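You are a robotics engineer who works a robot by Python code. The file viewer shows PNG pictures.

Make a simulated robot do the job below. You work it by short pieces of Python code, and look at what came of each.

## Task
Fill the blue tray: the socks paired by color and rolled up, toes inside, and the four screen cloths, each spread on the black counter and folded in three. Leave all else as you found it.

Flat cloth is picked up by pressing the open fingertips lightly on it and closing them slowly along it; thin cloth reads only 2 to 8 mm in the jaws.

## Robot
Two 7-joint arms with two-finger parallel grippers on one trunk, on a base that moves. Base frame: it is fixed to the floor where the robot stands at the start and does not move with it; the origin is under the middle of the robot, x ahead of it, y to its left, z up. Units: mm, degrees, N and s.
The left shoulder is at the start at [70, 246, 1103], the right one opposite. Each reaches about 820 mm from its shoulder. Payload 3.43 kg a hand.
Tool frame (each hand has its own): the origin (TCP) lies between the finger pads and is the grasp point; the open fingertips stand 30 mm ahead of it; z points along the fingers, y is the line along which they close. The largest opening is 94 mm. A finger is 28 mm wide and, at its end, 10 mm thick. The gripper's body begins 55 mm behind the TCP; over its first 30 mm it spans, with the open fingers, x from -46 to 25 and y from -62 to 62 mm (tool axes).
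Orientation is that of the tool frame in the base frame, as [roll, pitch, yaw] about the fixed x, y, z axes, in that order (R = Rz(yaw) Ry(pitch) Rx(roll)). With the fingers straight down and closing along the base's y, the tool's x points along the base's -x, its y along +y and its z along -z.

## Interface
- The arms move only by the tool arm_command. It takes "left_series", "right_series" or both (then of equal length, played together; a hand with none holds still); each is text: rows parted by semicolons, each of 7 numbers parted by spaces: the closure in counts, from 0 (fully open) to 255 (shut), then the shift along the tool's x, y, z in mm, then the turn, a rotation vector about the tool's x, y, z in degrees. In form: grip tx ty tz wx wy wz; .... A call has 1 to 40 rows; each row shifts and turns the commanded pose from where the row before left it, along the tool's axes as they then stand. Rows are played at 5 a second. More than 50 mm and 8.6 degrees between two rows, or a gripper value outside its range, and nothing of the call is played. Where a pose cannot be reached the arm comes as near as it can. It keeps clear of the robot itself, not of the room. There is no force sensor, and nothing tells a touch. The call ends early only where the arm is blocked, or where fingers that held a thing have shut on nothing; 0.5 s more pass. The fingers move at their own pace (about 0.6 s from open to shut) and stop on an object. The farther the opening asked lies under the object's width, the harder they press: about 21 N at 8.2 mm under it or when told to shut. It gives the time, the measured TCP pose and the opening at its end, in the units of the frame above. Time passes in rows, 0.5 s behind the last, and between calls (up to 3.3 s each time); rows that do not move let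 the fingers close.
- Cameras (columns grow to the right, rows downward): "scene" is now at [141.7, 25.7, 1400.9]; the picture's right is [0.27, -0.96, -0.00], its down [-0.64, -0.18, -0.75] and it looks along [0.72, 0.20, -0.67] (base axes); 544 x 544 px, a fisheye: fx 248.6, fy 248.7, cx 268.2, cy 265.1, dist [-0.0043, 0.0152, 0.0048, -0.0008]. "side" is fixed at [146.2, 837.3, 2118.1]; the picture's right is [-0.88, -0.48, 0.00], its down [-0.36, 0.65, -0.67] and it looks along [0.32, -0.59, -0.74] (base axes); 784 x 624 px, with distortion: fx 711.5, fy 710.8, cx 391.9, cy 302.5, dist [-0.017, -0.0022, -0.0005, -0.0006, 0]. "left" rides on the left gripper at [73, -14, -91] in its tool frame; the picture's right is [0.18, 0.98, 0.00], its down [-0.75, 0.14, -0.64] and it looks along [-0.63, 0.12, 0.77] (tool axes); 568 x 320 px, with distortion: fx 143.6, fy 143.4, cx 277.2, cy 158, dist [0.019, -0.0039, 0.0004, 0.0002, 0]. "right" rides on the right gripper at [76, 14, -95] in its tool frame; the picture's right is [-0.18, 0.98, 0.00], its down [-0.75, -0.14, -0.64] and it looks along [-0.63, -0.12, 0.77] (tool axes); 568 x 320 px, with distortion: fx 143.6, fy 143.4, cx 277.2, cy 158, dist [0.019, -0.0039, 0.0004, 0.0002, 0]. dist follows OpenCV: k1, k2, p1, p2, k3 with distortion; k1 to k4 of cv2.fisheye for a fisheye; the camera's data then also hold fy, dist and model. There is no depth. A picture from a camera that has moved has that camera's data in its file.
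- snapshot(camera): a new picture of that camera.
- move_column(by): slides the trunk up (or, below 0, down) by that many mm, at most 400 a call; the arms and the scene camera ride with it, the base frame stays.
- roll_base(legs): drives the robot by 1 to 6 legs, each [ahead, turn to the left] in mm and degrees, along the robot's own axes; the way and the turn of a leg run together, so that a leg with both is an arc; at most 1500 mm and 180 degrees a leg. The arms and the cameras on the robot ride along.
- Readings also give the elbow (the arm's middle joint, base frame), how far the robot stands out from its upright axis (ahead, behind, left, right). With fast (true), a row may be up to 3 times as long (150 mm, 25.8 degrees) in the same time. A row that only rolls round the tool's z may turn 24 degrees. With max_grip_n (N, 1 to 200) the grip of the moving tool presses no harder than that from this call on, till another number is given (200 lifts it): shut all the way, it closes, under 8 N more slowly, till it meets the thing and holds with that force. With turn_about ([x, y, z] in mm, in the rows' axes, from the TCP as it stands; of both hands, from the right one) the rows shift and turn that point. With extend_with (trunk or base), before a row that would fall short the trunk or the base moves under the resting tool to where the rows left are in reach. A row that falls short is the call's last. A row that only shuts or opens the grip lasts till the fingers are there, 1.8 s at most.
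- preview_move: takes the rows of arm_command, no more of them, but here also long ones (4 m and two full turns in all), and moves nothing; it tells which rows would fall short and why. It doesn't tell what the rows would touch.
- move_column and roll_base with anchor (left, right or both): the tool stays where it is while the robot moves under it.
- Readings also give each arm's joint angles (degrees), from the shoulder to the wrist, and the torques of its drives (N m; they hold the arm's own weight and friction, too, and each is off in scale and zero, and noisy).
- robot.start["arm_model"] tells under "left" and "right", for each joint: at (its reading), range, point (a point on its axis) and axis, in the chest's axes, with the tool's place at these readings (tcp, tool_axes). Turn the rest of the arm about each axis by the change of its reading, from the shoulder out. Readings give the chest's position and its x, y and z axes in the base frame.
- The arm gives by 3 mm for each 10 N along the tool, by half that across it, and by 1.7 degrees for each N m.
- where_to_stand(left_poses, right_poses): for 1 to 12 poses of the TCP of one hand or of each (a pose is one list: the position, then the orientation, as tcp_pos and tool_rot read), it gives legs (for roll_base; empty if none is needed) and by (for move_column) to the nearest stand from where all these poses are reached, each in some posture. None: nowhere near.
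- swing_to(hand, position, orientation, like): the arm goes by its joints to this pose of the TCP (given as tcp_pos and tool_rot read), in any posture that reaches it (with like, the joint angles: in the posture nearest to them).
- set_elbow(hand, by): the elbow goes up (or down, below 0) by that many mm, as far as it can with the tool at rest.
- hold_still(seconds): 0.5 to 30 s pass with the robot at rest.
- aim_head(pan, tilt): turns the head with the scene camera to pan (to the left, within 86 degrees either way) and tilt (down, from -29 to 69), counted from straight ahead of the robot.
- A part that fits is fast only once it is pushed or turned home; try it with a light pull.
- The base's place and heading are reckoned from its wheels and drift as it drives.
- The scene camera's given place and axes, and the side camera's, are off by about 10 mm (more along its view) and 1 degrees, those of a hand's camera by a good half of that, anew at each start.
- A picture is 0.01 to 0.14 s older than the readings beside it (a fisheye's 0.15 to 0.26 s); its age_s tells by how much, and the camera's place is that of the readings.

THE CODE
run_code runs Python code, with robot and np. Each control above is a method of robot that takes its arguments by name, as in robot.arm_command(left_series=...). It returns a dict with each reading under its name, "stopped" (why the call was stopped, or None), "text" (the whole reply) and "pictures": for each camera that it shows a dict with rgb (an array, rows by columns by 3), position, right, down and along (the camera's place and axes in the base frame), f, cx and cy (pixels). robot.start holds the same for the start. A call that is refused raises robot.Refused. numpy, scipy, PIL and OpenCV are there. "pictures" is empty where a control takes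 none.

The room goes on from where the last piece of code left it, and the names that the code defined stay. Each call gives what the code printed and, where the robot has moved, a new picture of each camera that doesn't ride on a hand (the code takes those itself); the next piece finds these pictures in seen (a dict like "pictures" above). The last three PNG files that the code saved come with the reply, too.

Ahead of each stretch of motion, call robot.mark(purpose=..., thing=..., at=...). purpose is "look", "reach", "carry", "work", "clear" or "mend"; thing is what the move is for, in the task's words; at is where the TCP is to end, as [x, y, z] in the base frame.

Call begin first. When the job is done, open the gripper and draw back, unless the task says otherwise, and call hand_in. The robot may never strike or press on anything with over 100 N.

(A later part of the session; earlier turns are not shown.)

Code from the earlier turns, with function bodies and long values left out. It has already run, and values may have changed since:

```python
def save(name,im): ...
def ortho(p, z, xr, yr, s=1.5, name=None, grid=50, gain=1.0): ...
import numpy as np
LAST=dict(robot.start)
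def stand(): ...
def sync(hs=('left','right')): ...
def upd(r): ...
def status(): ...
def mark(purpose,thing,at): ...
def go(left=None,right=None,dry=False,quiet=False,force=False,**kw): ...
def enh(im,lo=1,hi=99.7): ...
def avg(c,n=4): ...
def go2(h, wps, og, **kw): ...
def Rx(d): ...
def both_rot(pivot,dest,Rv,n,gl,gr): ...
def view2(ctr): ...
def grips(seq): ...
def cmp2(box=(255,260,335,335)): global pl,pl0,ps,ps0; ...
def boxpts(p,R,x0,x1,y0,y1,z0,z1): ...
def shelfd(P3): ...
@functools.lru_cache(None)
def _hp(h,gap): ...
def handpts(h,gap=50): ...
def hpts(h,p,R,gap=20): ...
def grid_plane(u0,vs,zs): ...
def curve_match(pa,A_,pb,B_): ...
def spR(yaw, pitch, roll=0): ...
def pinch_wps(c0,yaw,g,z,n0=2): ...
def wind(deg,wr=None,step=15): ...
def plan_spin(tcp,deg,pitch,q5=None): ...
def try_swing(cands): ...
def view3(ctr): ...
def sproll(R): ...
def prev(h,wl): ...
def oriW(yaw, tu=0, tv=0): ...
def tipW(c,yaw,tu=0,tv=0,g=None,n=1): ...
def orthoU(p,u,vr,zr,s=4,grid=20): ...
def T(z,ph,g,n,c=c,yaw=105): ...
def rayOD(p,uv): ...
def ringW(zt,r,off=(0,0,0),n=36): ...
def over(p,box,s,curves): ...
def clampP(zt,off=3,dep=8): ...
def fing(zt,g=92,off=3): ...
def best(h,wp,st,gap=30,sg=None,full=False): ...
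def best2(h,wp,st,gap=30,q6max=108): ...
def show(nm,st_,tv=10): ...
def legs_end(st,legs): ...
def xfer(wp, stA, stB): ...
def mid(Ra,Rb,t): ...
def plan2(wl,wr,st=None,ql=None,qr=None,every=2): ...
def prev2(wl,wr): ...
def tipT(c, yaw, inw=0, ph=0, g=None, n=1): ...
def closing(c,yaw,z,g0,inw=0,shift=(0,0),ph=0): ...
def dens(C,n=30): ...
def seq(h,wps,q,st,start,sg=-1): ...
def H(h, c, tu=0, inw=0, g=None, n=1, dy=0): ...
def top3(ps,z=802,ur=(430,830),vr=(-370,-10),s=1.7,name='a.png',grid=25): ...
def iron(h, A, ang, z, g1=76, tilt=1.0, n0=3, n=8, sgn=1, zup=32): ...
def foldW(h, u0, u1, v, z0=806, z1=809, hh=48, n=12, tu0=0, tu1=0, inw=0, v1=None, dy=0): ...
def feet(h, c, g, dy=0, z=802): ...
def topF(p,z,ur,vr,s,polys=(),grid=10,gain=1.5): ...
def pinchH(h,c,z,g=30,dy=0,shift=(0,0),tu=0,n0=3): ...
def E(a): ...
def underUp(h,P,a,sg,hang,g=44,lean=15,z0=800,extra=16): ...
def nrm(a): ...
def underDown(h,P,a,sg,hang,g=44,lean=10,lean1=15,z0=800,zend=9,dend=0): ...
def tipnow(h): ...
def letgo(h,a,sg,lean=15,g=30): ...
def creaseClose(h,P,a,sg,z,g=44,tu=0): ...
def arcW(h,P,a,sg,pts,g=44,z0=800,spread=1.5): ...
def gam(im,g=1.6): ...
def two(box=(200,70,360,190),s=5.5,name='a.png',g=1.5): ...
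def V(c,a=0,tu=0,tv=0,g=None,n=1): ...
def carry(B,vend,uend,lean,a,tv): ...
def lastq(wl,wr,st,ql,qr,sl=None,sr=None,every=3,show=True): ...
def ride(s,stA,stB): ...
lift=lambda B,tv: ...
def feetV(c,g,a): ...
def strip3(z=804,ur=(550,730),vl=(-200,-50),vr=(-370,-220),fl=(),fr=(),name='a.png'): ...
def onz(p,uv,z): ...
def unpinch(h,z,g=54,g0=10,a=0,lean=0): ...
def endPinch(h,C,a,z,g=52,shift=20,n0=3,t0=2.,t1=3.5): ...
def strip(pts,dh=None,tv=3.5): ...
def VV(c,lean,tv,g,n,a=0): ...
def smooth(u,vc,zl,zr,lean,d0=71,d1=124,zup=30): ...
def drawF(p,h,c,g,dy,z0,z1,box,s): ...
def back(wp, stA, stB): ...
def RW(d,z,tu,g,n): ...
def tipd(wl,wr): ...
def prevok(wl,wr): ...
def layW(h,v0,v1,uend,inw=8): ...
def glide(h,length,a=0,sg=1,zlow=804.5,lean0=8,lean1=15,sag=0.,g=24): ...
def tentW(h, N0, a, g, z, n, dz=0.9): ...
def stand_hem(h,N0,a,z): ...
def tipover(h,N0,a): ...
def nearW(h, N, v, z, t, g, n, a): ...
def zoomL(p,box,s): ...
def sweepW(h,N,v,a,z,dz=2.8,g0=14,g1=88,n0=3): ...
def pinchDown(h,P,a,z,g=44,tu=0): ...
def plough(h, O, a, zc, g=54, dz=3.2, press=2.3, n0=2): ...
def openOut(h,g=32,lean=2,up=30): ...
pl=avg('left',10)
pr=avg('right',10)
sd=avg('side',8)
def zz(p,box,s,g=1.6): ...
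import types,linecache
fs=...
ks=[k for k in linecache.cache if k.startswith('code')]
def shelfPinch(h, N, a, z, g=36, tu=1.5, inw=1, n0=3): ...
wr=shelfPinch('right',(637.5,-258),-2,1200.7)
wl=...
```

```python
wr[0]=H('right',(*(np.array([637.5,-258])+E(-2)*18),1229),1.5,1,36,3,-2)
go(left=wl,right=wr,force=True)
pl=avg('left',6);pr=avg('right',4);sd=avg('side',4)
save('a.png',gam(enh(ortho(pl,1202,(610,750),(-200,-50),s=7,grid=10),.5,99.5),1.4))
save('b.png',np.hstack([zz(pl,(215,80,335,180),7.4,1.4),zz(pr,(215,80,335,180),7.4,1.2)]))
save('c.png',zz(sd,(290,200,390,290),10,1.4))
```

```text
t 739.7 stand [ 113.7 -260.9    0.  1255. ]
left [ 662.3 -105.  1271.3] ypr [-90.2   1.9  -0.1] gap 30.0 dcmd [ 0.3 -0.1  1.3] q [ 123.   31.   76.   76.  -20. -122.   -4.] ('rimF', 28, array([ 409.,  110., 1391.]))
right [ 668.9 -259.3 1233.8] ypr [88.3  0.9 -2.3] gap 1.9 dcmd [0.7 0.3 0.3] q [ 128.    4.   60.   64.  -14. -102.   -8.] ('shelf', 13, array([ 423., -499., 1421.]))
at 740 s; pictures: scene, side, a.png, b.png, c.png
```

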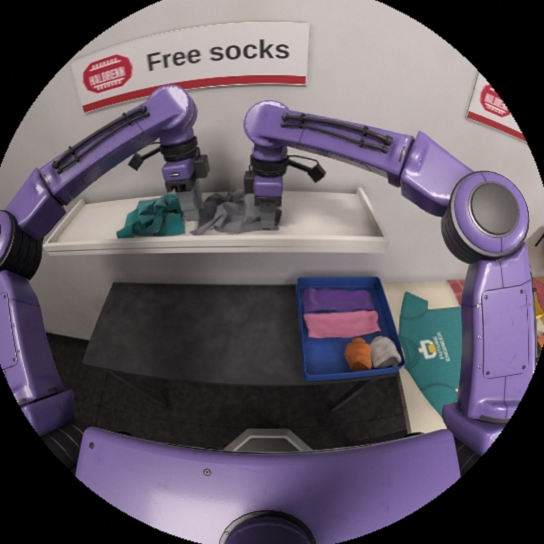

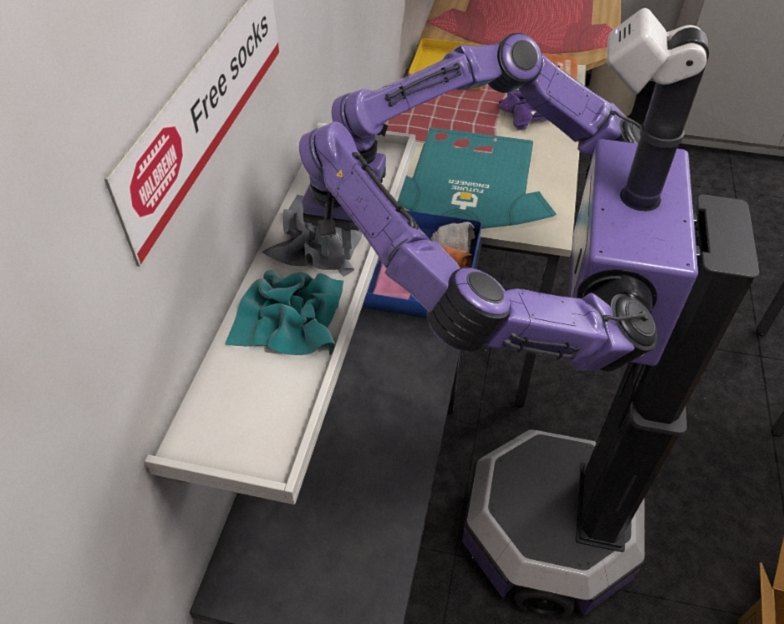

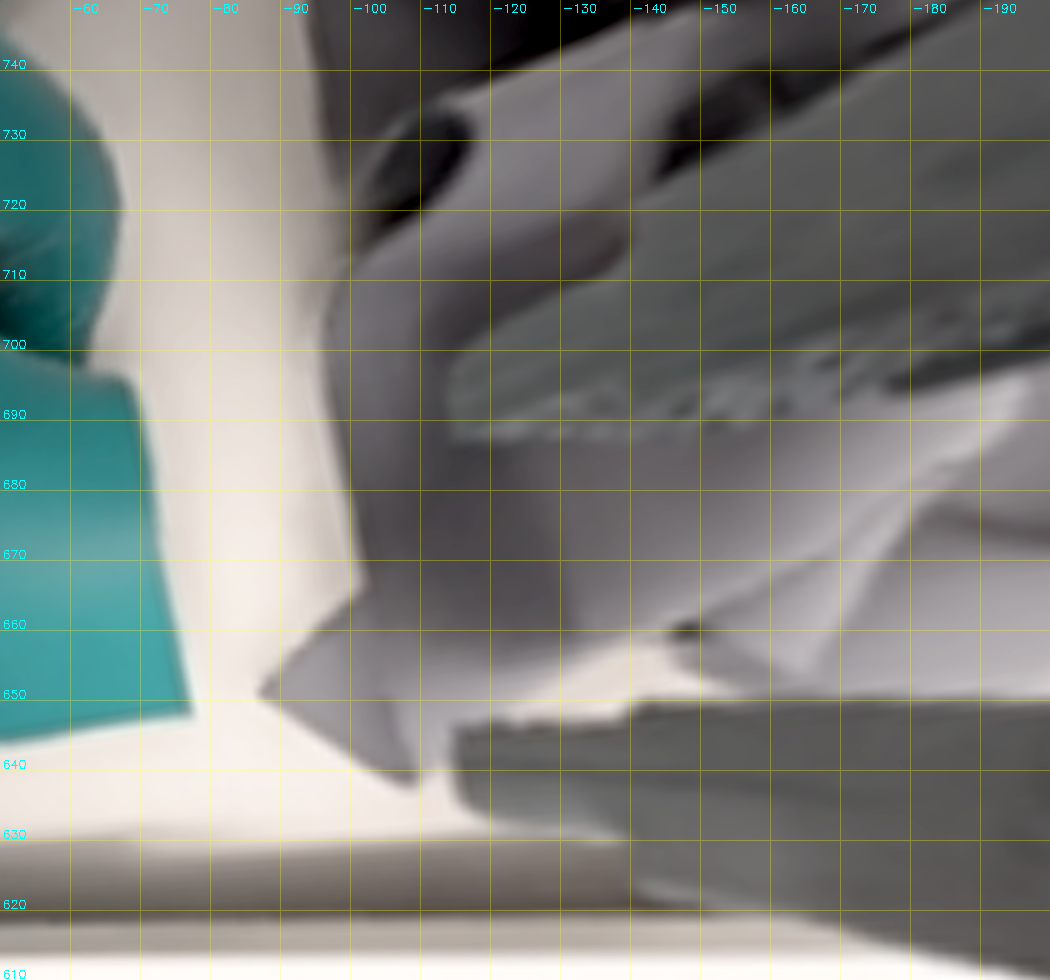

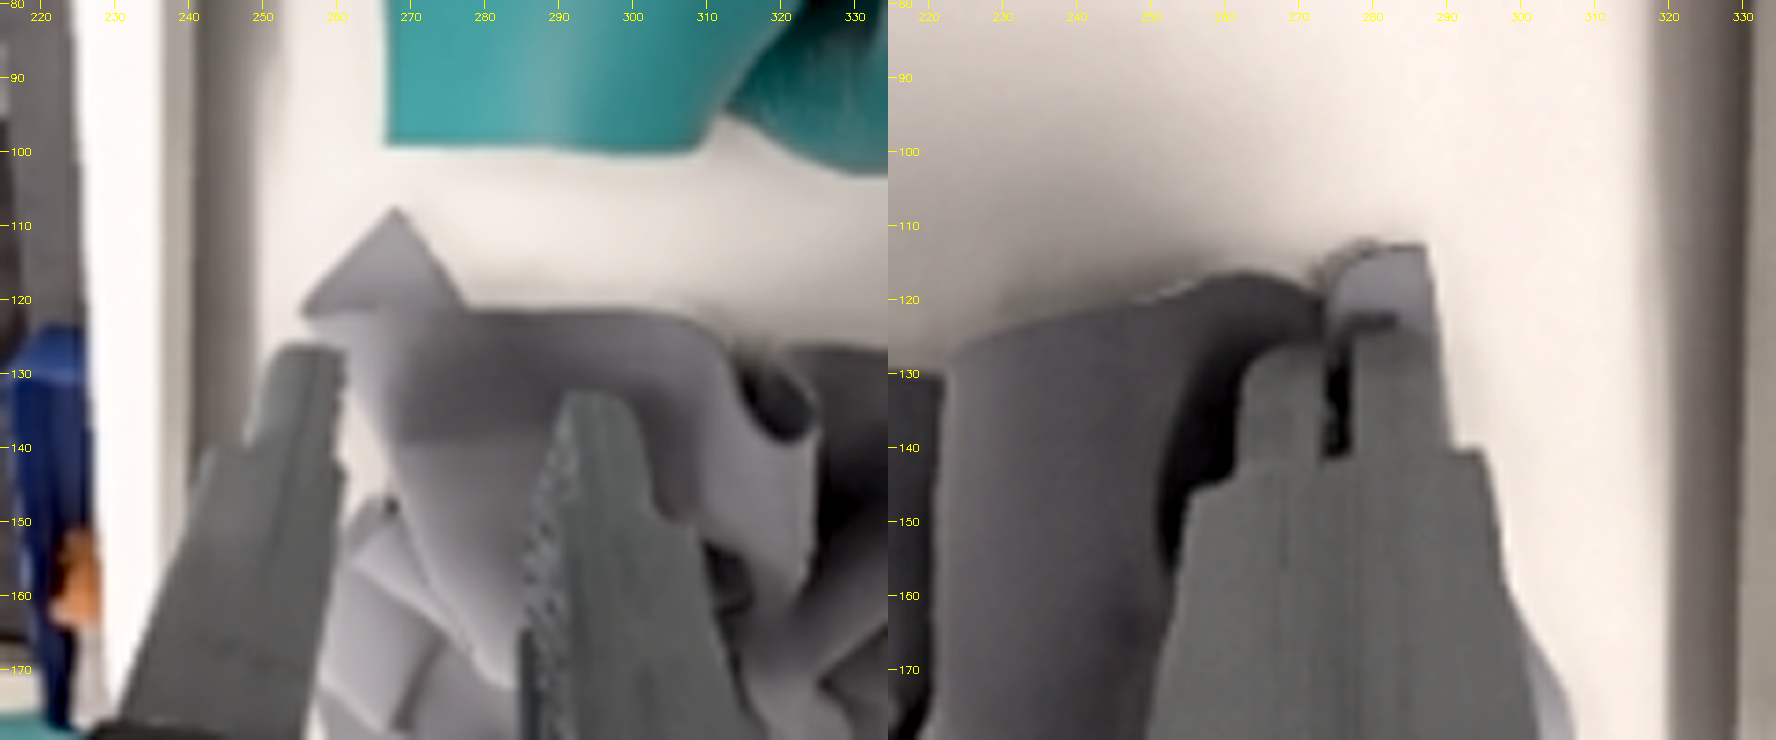

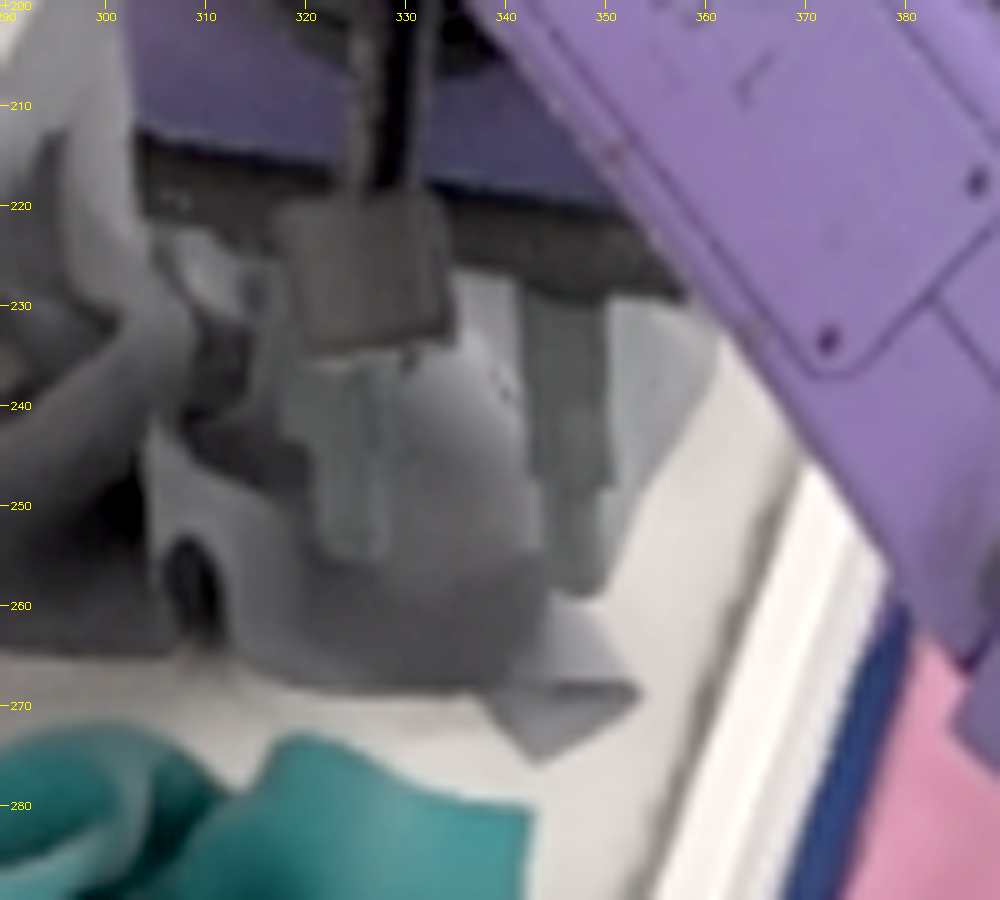

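```python
wl=shelfPinch('left',(646,-127.5),24,1199.2,g=42,tu=2.3,inw=1.5,n0=4)
wr=[(sum(w[0] for w in wl),None,None,0)]
_=lastq(wl,wr,stand(),np.array(LAST['left_joint angles']),np.array(LAST['right_joint angles']),every=3)
ok=prevok(wl,wr)
c=np.array([646,-127.5])+E(24)*21
save('a.png',gam(enh(topF(pl,1202,(610,750),(-200,-50),7,feet('left',c,42,24),gain=1.0),.5,99.5),1.4))
```

```text
0 [ 662. -108. 1267.] (array([ 123,   31,   75,   77,  -22, -120,    2]), ('rimF', 23)) | [ 668. -260. 1233.] (array([ 128,    4,   60,   64,  -15, -102,   -8]), ('shelf', 13)) 48
3 [ 664. -119. 1251.] (array([ 125,   30,   70,   80,  -25, -113,   17]), ('rimF', 10)) | [ 668. -260. 1233.] (array([ 128,    4,   60,   64,  -15, -102,   -8]), ('shelf', 13)) 31
6 [ 664. -119. 1229.] (array([ 124,   30,   69,   82,  -28, -109,   16]), ('shelf', 8)) | [ 668. -260. 1233.] (array([ 128,    4,   60,   64,  -15, -102,   -8]), ('shelf', 13)) 30
9 [ 665. -118. 1229.] (array([ 124,   30,   68,   82,  -28, -108,   15]), ('shelf', 8)) | [ 668. -260. 1233.] (array([ 128,    4,   60,   64,  -15, -102,   -8]), ('shelf', 13)) 30
12 [ 672. -115. 1229.] (array([ 125,   30,   68,   81,  -28, -108,   14]), ('shelf', 8)) | [ 668. -260. 1233.] (array([ 128,    4,   60,   64,  -15, -102,   -8]), ('shelf', 13)) 32
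15 [ 678. -112. 1231.] (array([ 125,   29,   67,   79,  -28, -108,   13]), ('shelf', 10)) | [ 668. -260. 1233.] (array([ 128,    4,   60,   64,  -15, -102,   -8]), ('shelf', 13)) 34
17 [ 679. -112. 1232.] (array([ 125,   29,   66,   79,  -28, -108,   12]), ('shelf', 11)) | [ 668. -260. 1233.] (array([ 128,    4,   60,   64,  -15, -102,   -8]), ('shelf', 13)) 35
every row is in reach
at 740 s; pictures: scene, side, a.png
```

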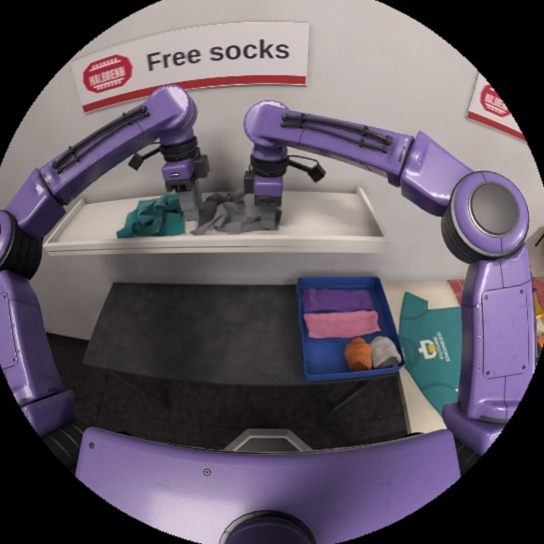

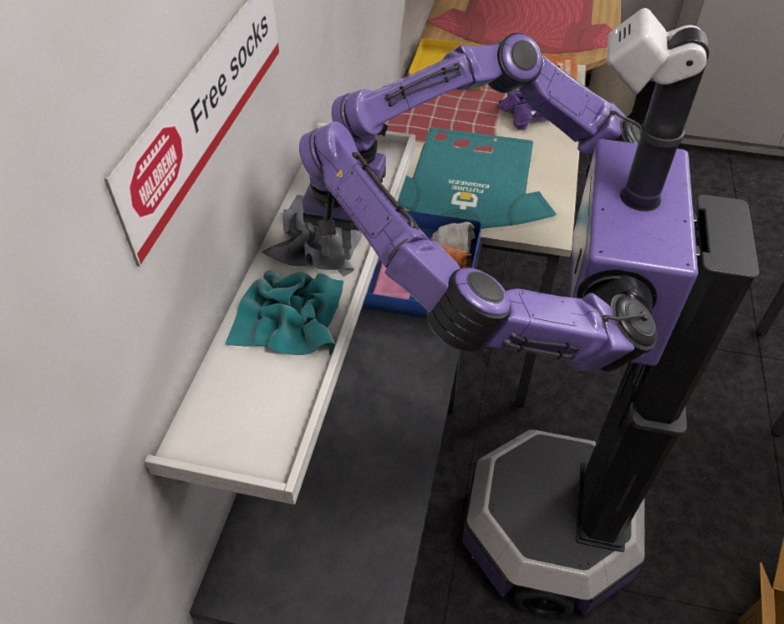

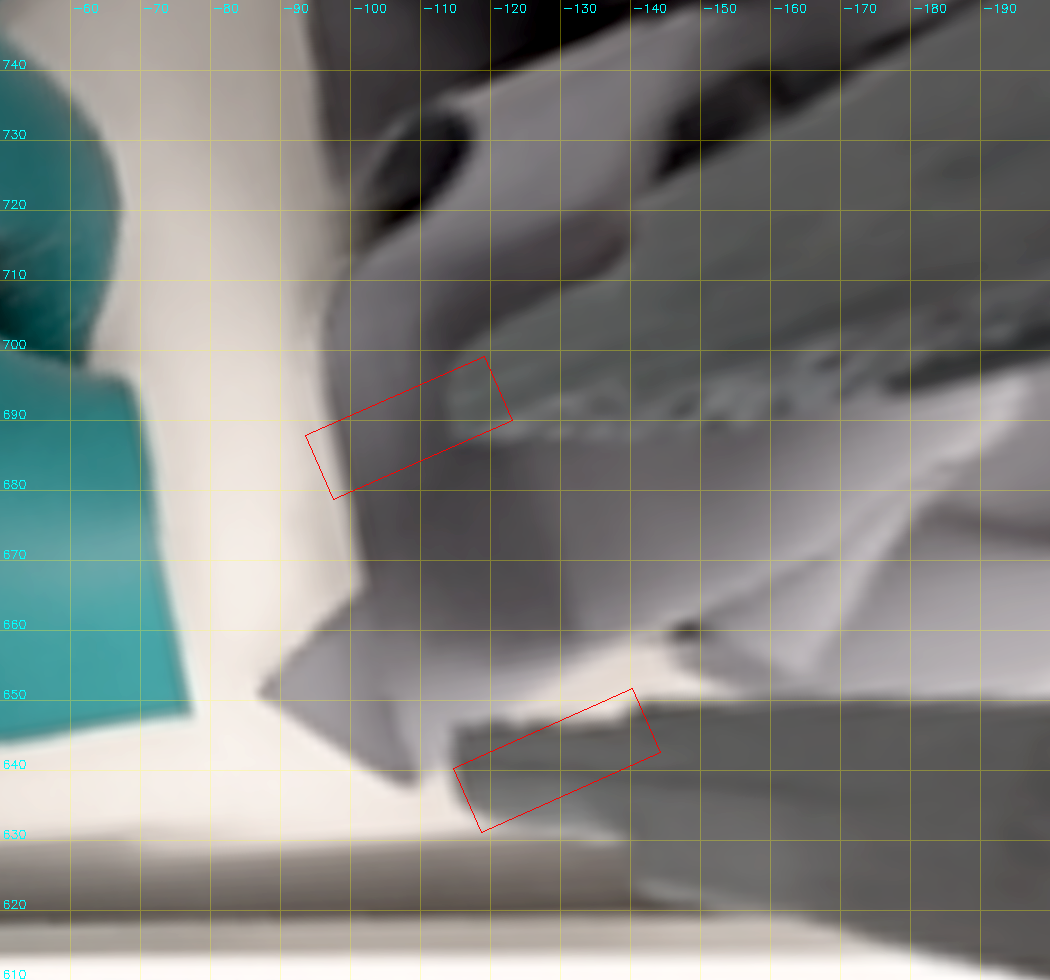

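```python
wl=shelfPinch('left',(646.3,-124.5),24,1199.0,g=42,tu=2.3,inw=1.5,n0=3)
go(left=wl,force=True)
pl=avg('left',6);sd=avg('side',4)
save('b.png',np.hstack([zz(pl,(215,80,335,180),7.4,1.4),zz(sd,(300,210,374,284),10,1.4)]))
```

```text
t 743.5 stand [ 1.1320e+02 -2.6120e+02  1.0000e-01  1.2539e+03]
left [ 679.6 -109.6 1233. ] ypr [-65.8   1.6   3.1] gap 4.9 dcmd [ 0.5 -0.6  1.3] q [ 123.   30.   69.   78.  -28. -110.   14.] ('shelf', 12, array([ 410.,  104., 1391.]))
right [ 668.3 -259.5 1234. ] ypr [88.4  0.9 -2.3] gap 1.9 dcmd [0.2 0.1 0.5] q [ 128.    3.   60.   63.  -14. -102.   -8.] ('shelf', 14, array([ 422., -499., 1420.]))
at 744 s; pictures: scene, side, b.png
```

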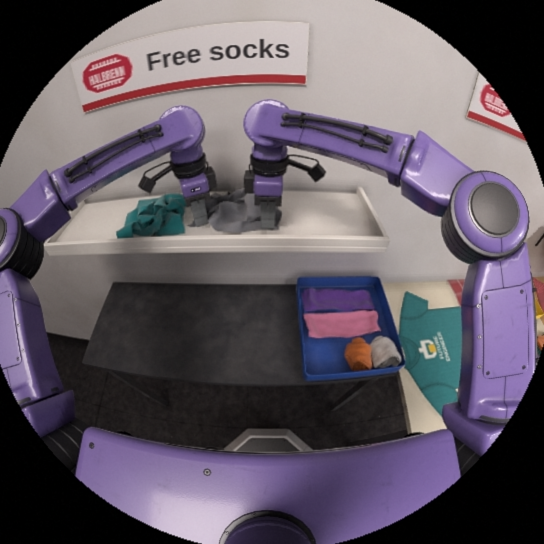

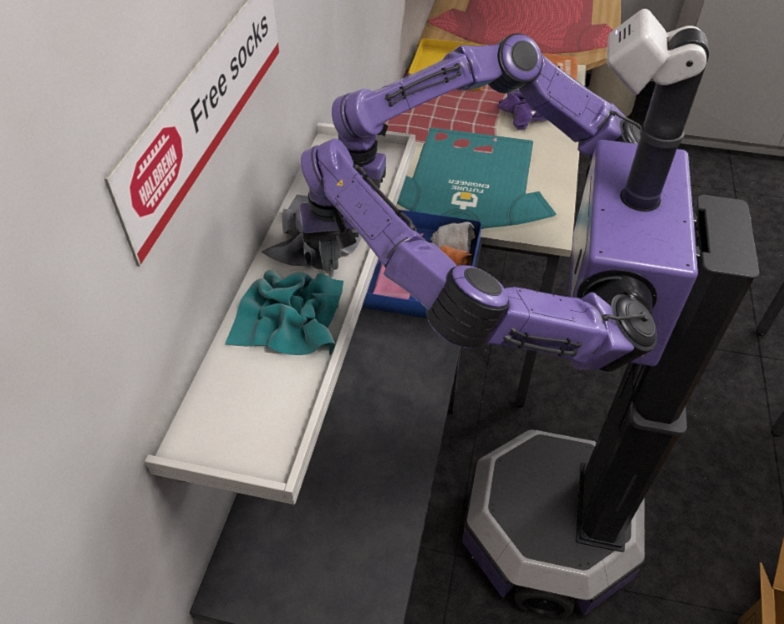

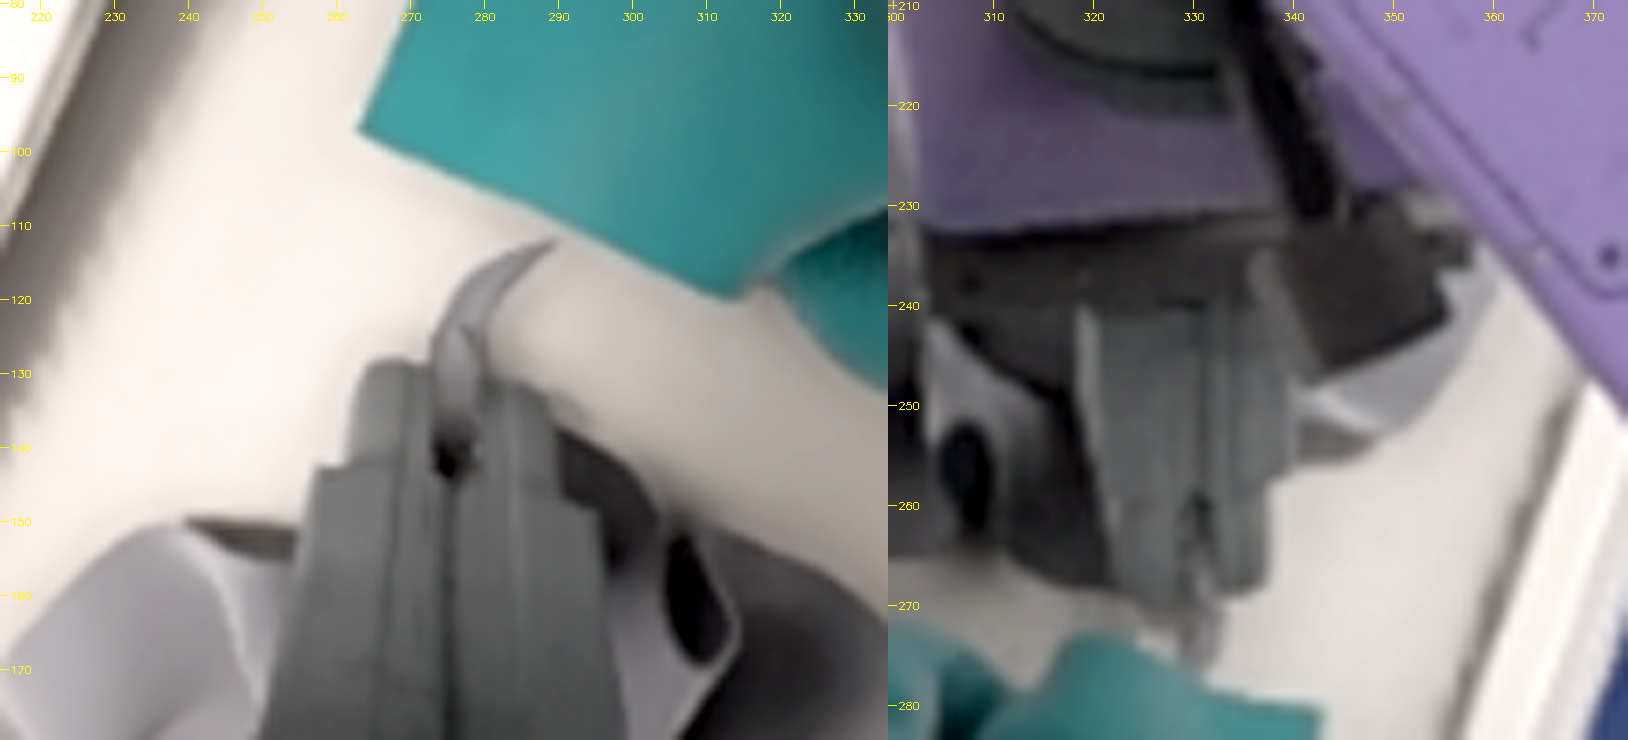

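```python
vL,vR=-104,-323
wl=[H('left',(664,-117,1244),2,2,0,4,16),H('left',(610,-122,1262),2,5,0,4,6),H('left',(515,-120,1262),-4,8,0,5,0),H('left',(440,-114,1235),-10,8,0,5,0),H('left',(400,vL,1165),-19,8,0,6)]
wr=[H('right',(660,-272,1244),3,2,0,4,-2),H('right',(606,-305,1262),2,5,0,4,-1),H('right',(512,-334,1262),-4,8,0,5,0),H('right',(438,-331,1235),-10,8,0,5,0),H('right',(400,vR,1165),-19,8,0,6)]
print(tipd(wl,wr))
_=lastq(wl,wr,stand(),np.array(LAST['left_joint angles']),np.array(LAST['right_joint angles']),every=3)
ok=prevok(wl,wr)
```

```text
[151, 151, 153, 155, 160, 167, 176, 183, 190, 198, 206, 212, 214, 215, 215, 216, 216, 217, 218, 218, 218, 219, 219, 219]
0 [ 677. -110. 1240.] (array([ 123,   30,   70,   78,  -27, -112,   13]), ('shelf', 19)) | [ 667. -262. 1241.] (array([ 128,    4,   60,   64,  -14, -103,   -7]), ('shelf', 21)) 41
3 [ 663. -116. 1274.] (array([ 127,   29,   71,   77,  -21, -116,    9]), ('rimF', 37)) | [ 658. -273. 1274.] (array([ 131,    7,   62,   65,  -12, -106,   -6]), ('rimF', 36)) 52
6 [ 625. -119. 1290.] (array([ 128,   35,   75,   86,  -19, -117,    8]), ('rimF', 41)) | [ 621. -299. 1290.] (array([ 137,   16,   63,   78,  -11, -104,   -5]), ('rimF', 41)) 90
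9 [ 573. -119. 1292.] (array([ 131,   41,   76,   97,  -15, -117,    9]), ('rimF', 49)) | [ 570. -324. 1292.] (array([ 142,   25,   63,   92,   -9, -102,   -3]), ('rimF', 50)) 123
12 [ 517. -116. 1292.] (array([ 135,   47,   76,  107,   -9, -117,   10]), ('rimF', 91)) | [ 514. -338. 1292.] (array([ 148,   32,   62,  103,   -4, -101,   -1]), ('rimF', 94)) 148
15 [ 469. -112. 1279.] (array([ 138,   52,   75,  116,   -5, -116,   14]), ('rimF', 126)) | [ 466. -337. 1279.] (array([150,  35,  63, 112,  -1, -99,   3]), ('rimF', 128)) 150
18 [ 437. -108. 1254.] (array([ 136,   56,   76,  123,   -4, -116,   17]), ('rimF', 125)) | [ 435. -334. 1254.] (array([150,  36,  62, 118,  -1, -95,   4]), ('rimF', 127)) 152
21 [ 417. -102. 1212.] (array([ 131,   60,   74,  129,   -7, -112,   16]), ('rimF', 121)) | [ 417. -329. 1212.] (array([147,  36,  60, 123,  -3, -89,   2]), ('rimF', 121)) 153
23 [ 410. -100. 1193.] (array([ 130,   61,   71,  131,   -8, -110,   14]), ('rimF', 118)) | [ 410. -327. 1193.] (array([145,  35,  58, 124,  -4, -86,   0]), ('rimF', 118)) 153
every row is in reach
at 744 s; pictures: scene, side
```

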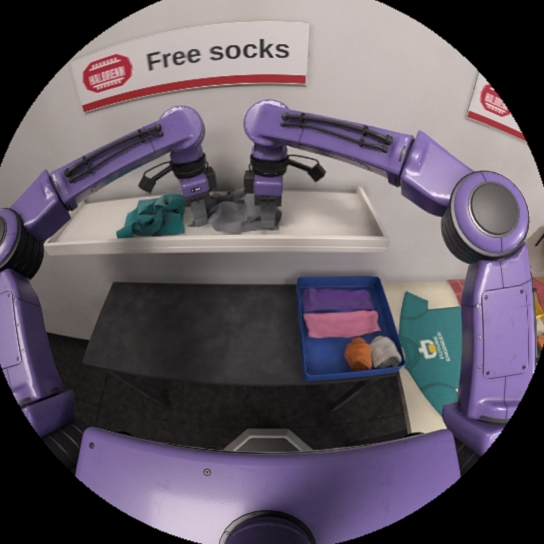

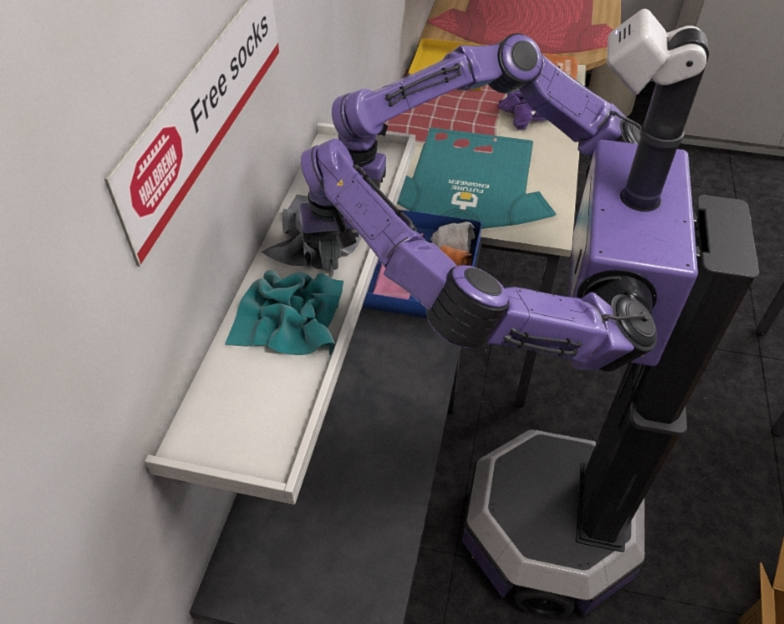

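```python
mark('carry','grey screen cloth',(410,-213,1193))
go(left=wl[:3],right=wr[:3],force=True)
pl=avg('left',4);pr=avg('right',4);sd=avg('side',4);sc=avg('scene',4)
save('b.png',np.hstack([zz(pl,(215,80,375,200),5.6,1.4),zz(pr,(175,80,335,200),5.6,1.4)]))
save('c.png',np.hstack([zz(sd,(270,170,450,320),5,1.2),zz(sc,(150,150,330,300),5,1.2)]))
```

```text
t 746.7 stand [ 113.4 -261.2    0.  1254.3]
left [ 516.6 -117.  1292.8] ypr [-89.9   8.3  -3.9] gap 4.6 dcmd [-0.4 -1.2  1.2] q [ 134.   47.   78.  107.   -9. -118.   11.] ('rimF', 95, array([ 344.,  179., 1400.]))
right [ 513.7 -337.9 1292.8] ypr [90.4  8.5  4.2] gap 1.9 dcmd [-0.4  0.2  1.2] q [ 146.   33.   64.  103.   -5. -102.    0.] ('rimF', 98, array([ 337., -642., 1462.]))
at 747 s; pictures: scene, side, b.png, c.png
```

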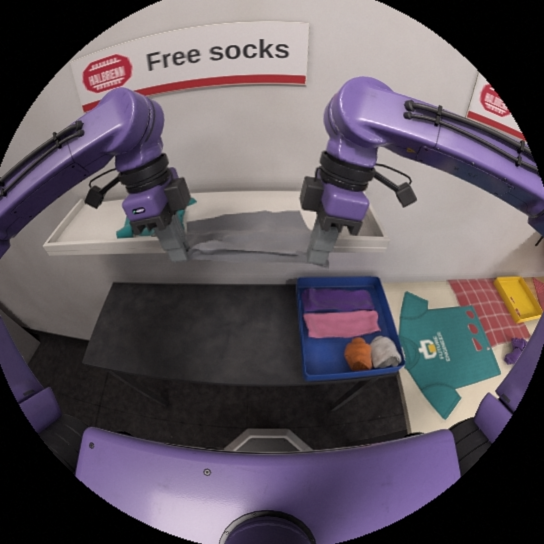

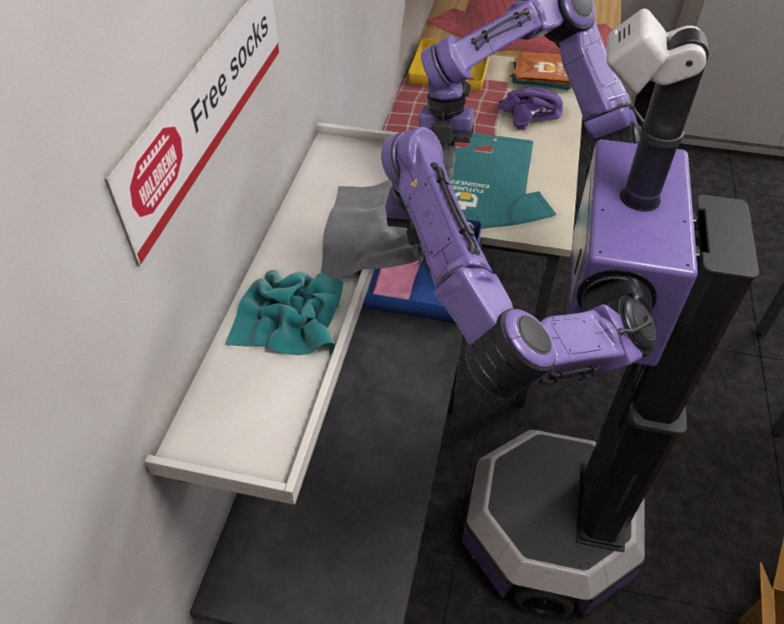

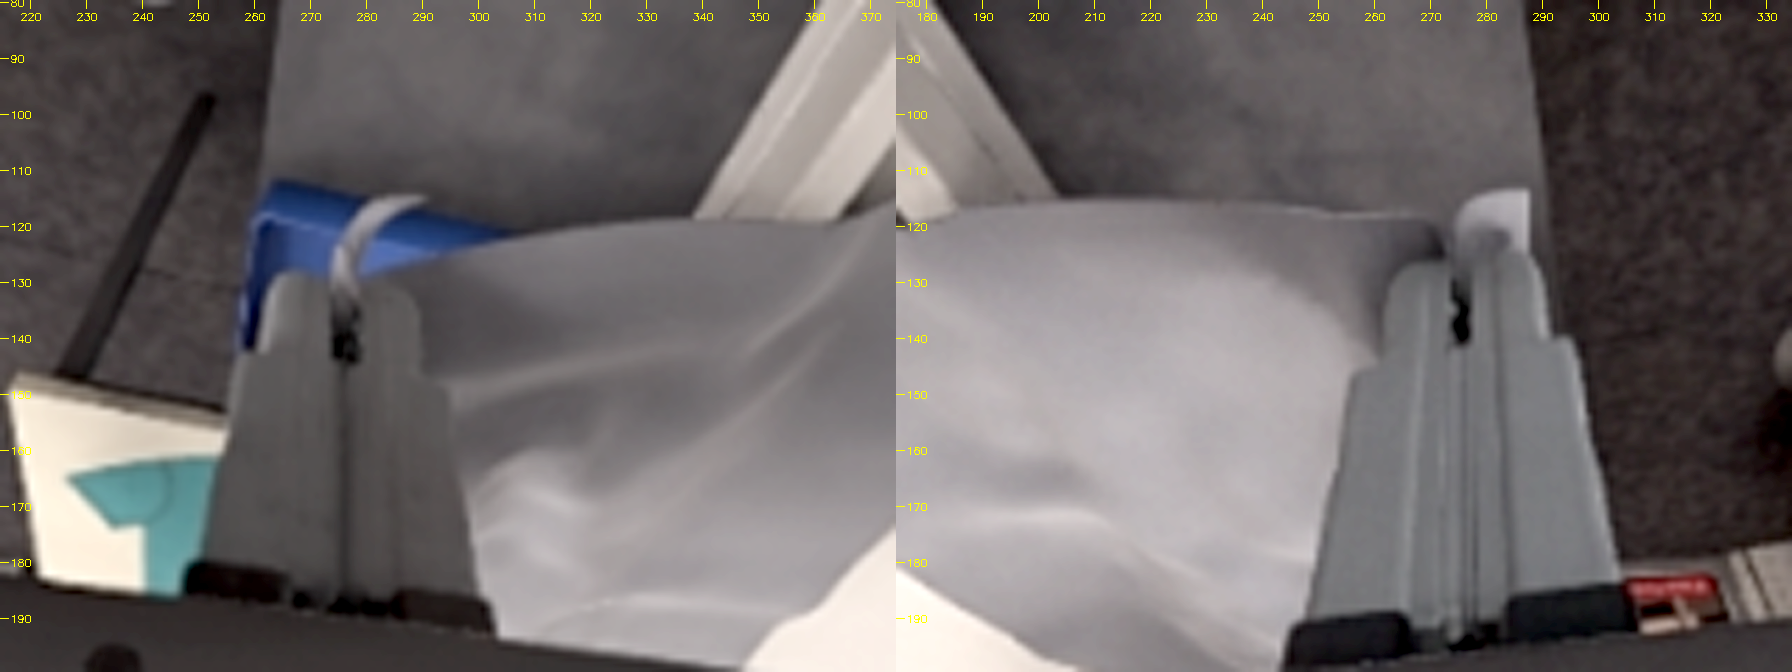

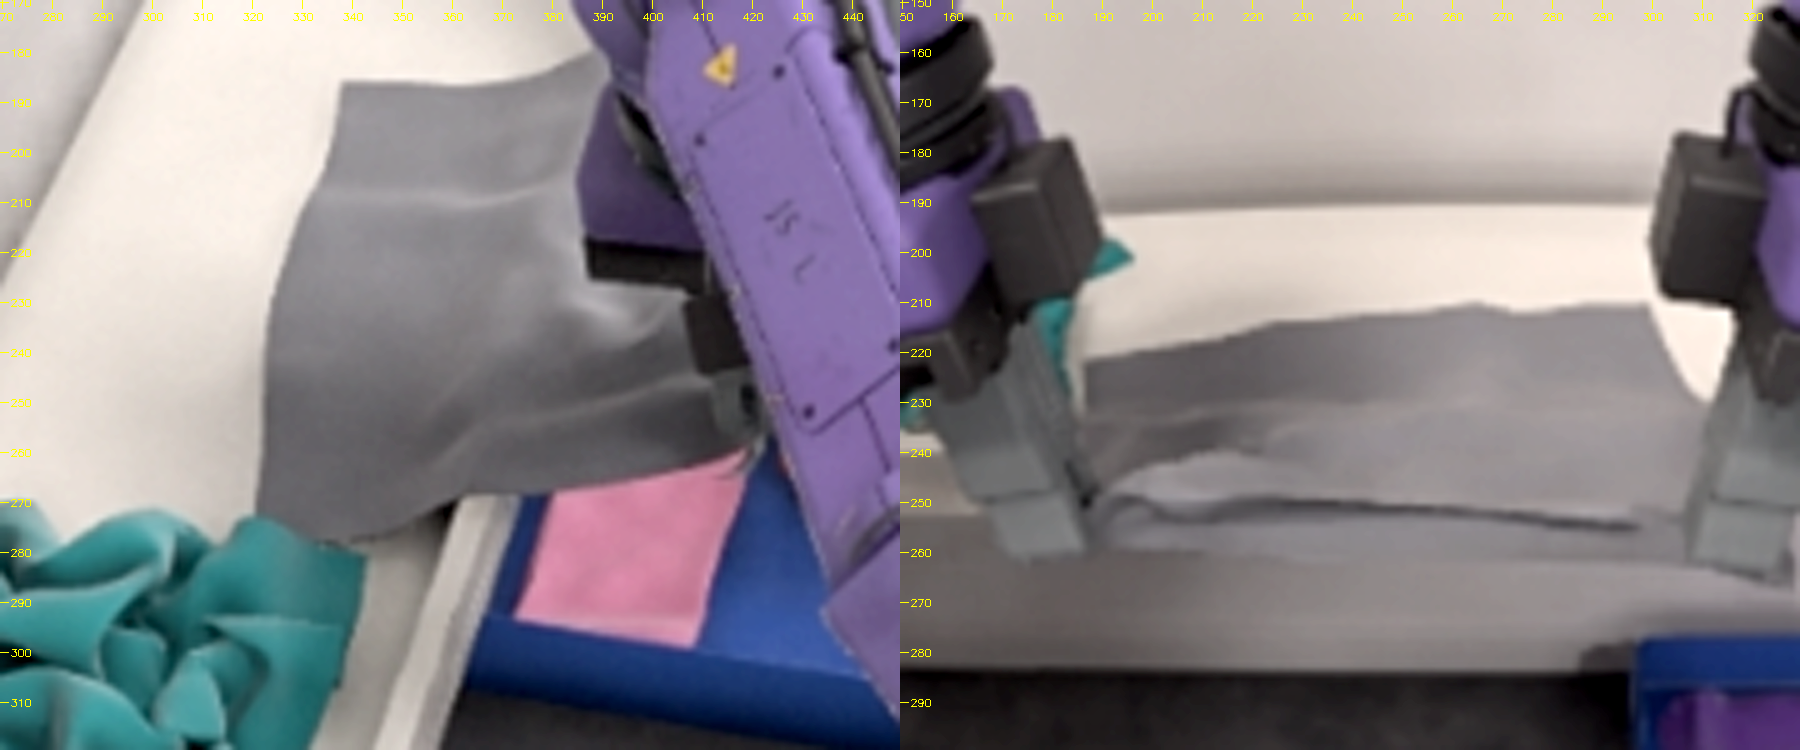

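```python
vL,vR=-112,-323
wl=[H('left',(440,-128,1235),-10,8,0,5,0),H('left',(400,vL,1165),-19,8,0,6)]
wr=[H('right',(438,-339,1235),-10,8,0,5,0),H('right',(400,vR,1165),-19,8,0,6)]
print(tipd(wl,wr)); assert prevok(wl,wr)
go(left=wl,right=wr,force=True)
r=upd(robot.move_column(by=-210)); print(r.get('stopped')); sync(); status()
pl=avg('left',4);pr=avg('right',4);sd=avg('side',4);sc=avg('scene',4)
save('b.png',np.hstack([zz(pl,(200,60,380,200),5,1.4),zz(pr,(170,60,350,200),5,1.4)]))
save('c.png',np.hstack([zz(sd,(215,240,395,390),5,1.2),zz(sc,(160,250,340,400),5,1.2)]))
```

```text
[214, 213, 212, 211, 211, 211, 211, 211, 211, 211, 211]
every row is in reach
t 749.6 stand [ 113.8 -261.2    0.  1254.4]
left [ 410.6 -108.7 1193.9] ypr [-90.    8.3 -19. ] gap 4.3 dcmd [ 0.9 -0.9  0.8] q [ 130.   59.   72.  130.   -9. -108.   14.] ('rimF', 118, array([ 322.,  219., 1359.]))
right [ 410.4 -327.5 1194.6] ypr [90.   8.3 19.3] gap 1.9 dcmd [ 0.7 -0.3  1.5] q [142.  36.  61. 124.  -5. -88.   3.] ('rimF', 118, array([ 347., -659., 1442.]))
None
t 752.9 stand [ 113.4 -261.     0.  1044.8]
left [ 409.9 -108.5  984.7] ypr [-89.9   8.4 -19.1] gap 4.3 dcmd [0. 0. 0.] q [ 129.   59.   73.  130.   -9. -109.   15.] ('rimF', 81, array([ 323.,  220., 1147.]))
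right [ 410.3 -328.   985.2] ypr [90.   8.3 19.3] gap 1.9 dcmd [0. 0. 0.] q [142.  37.  61. 124.  -5. -88.   3.] ('rimF', 80, array([ 347., -660., 1231.]))
at 754 s; pictures: scene, side, b.png, c.png
```

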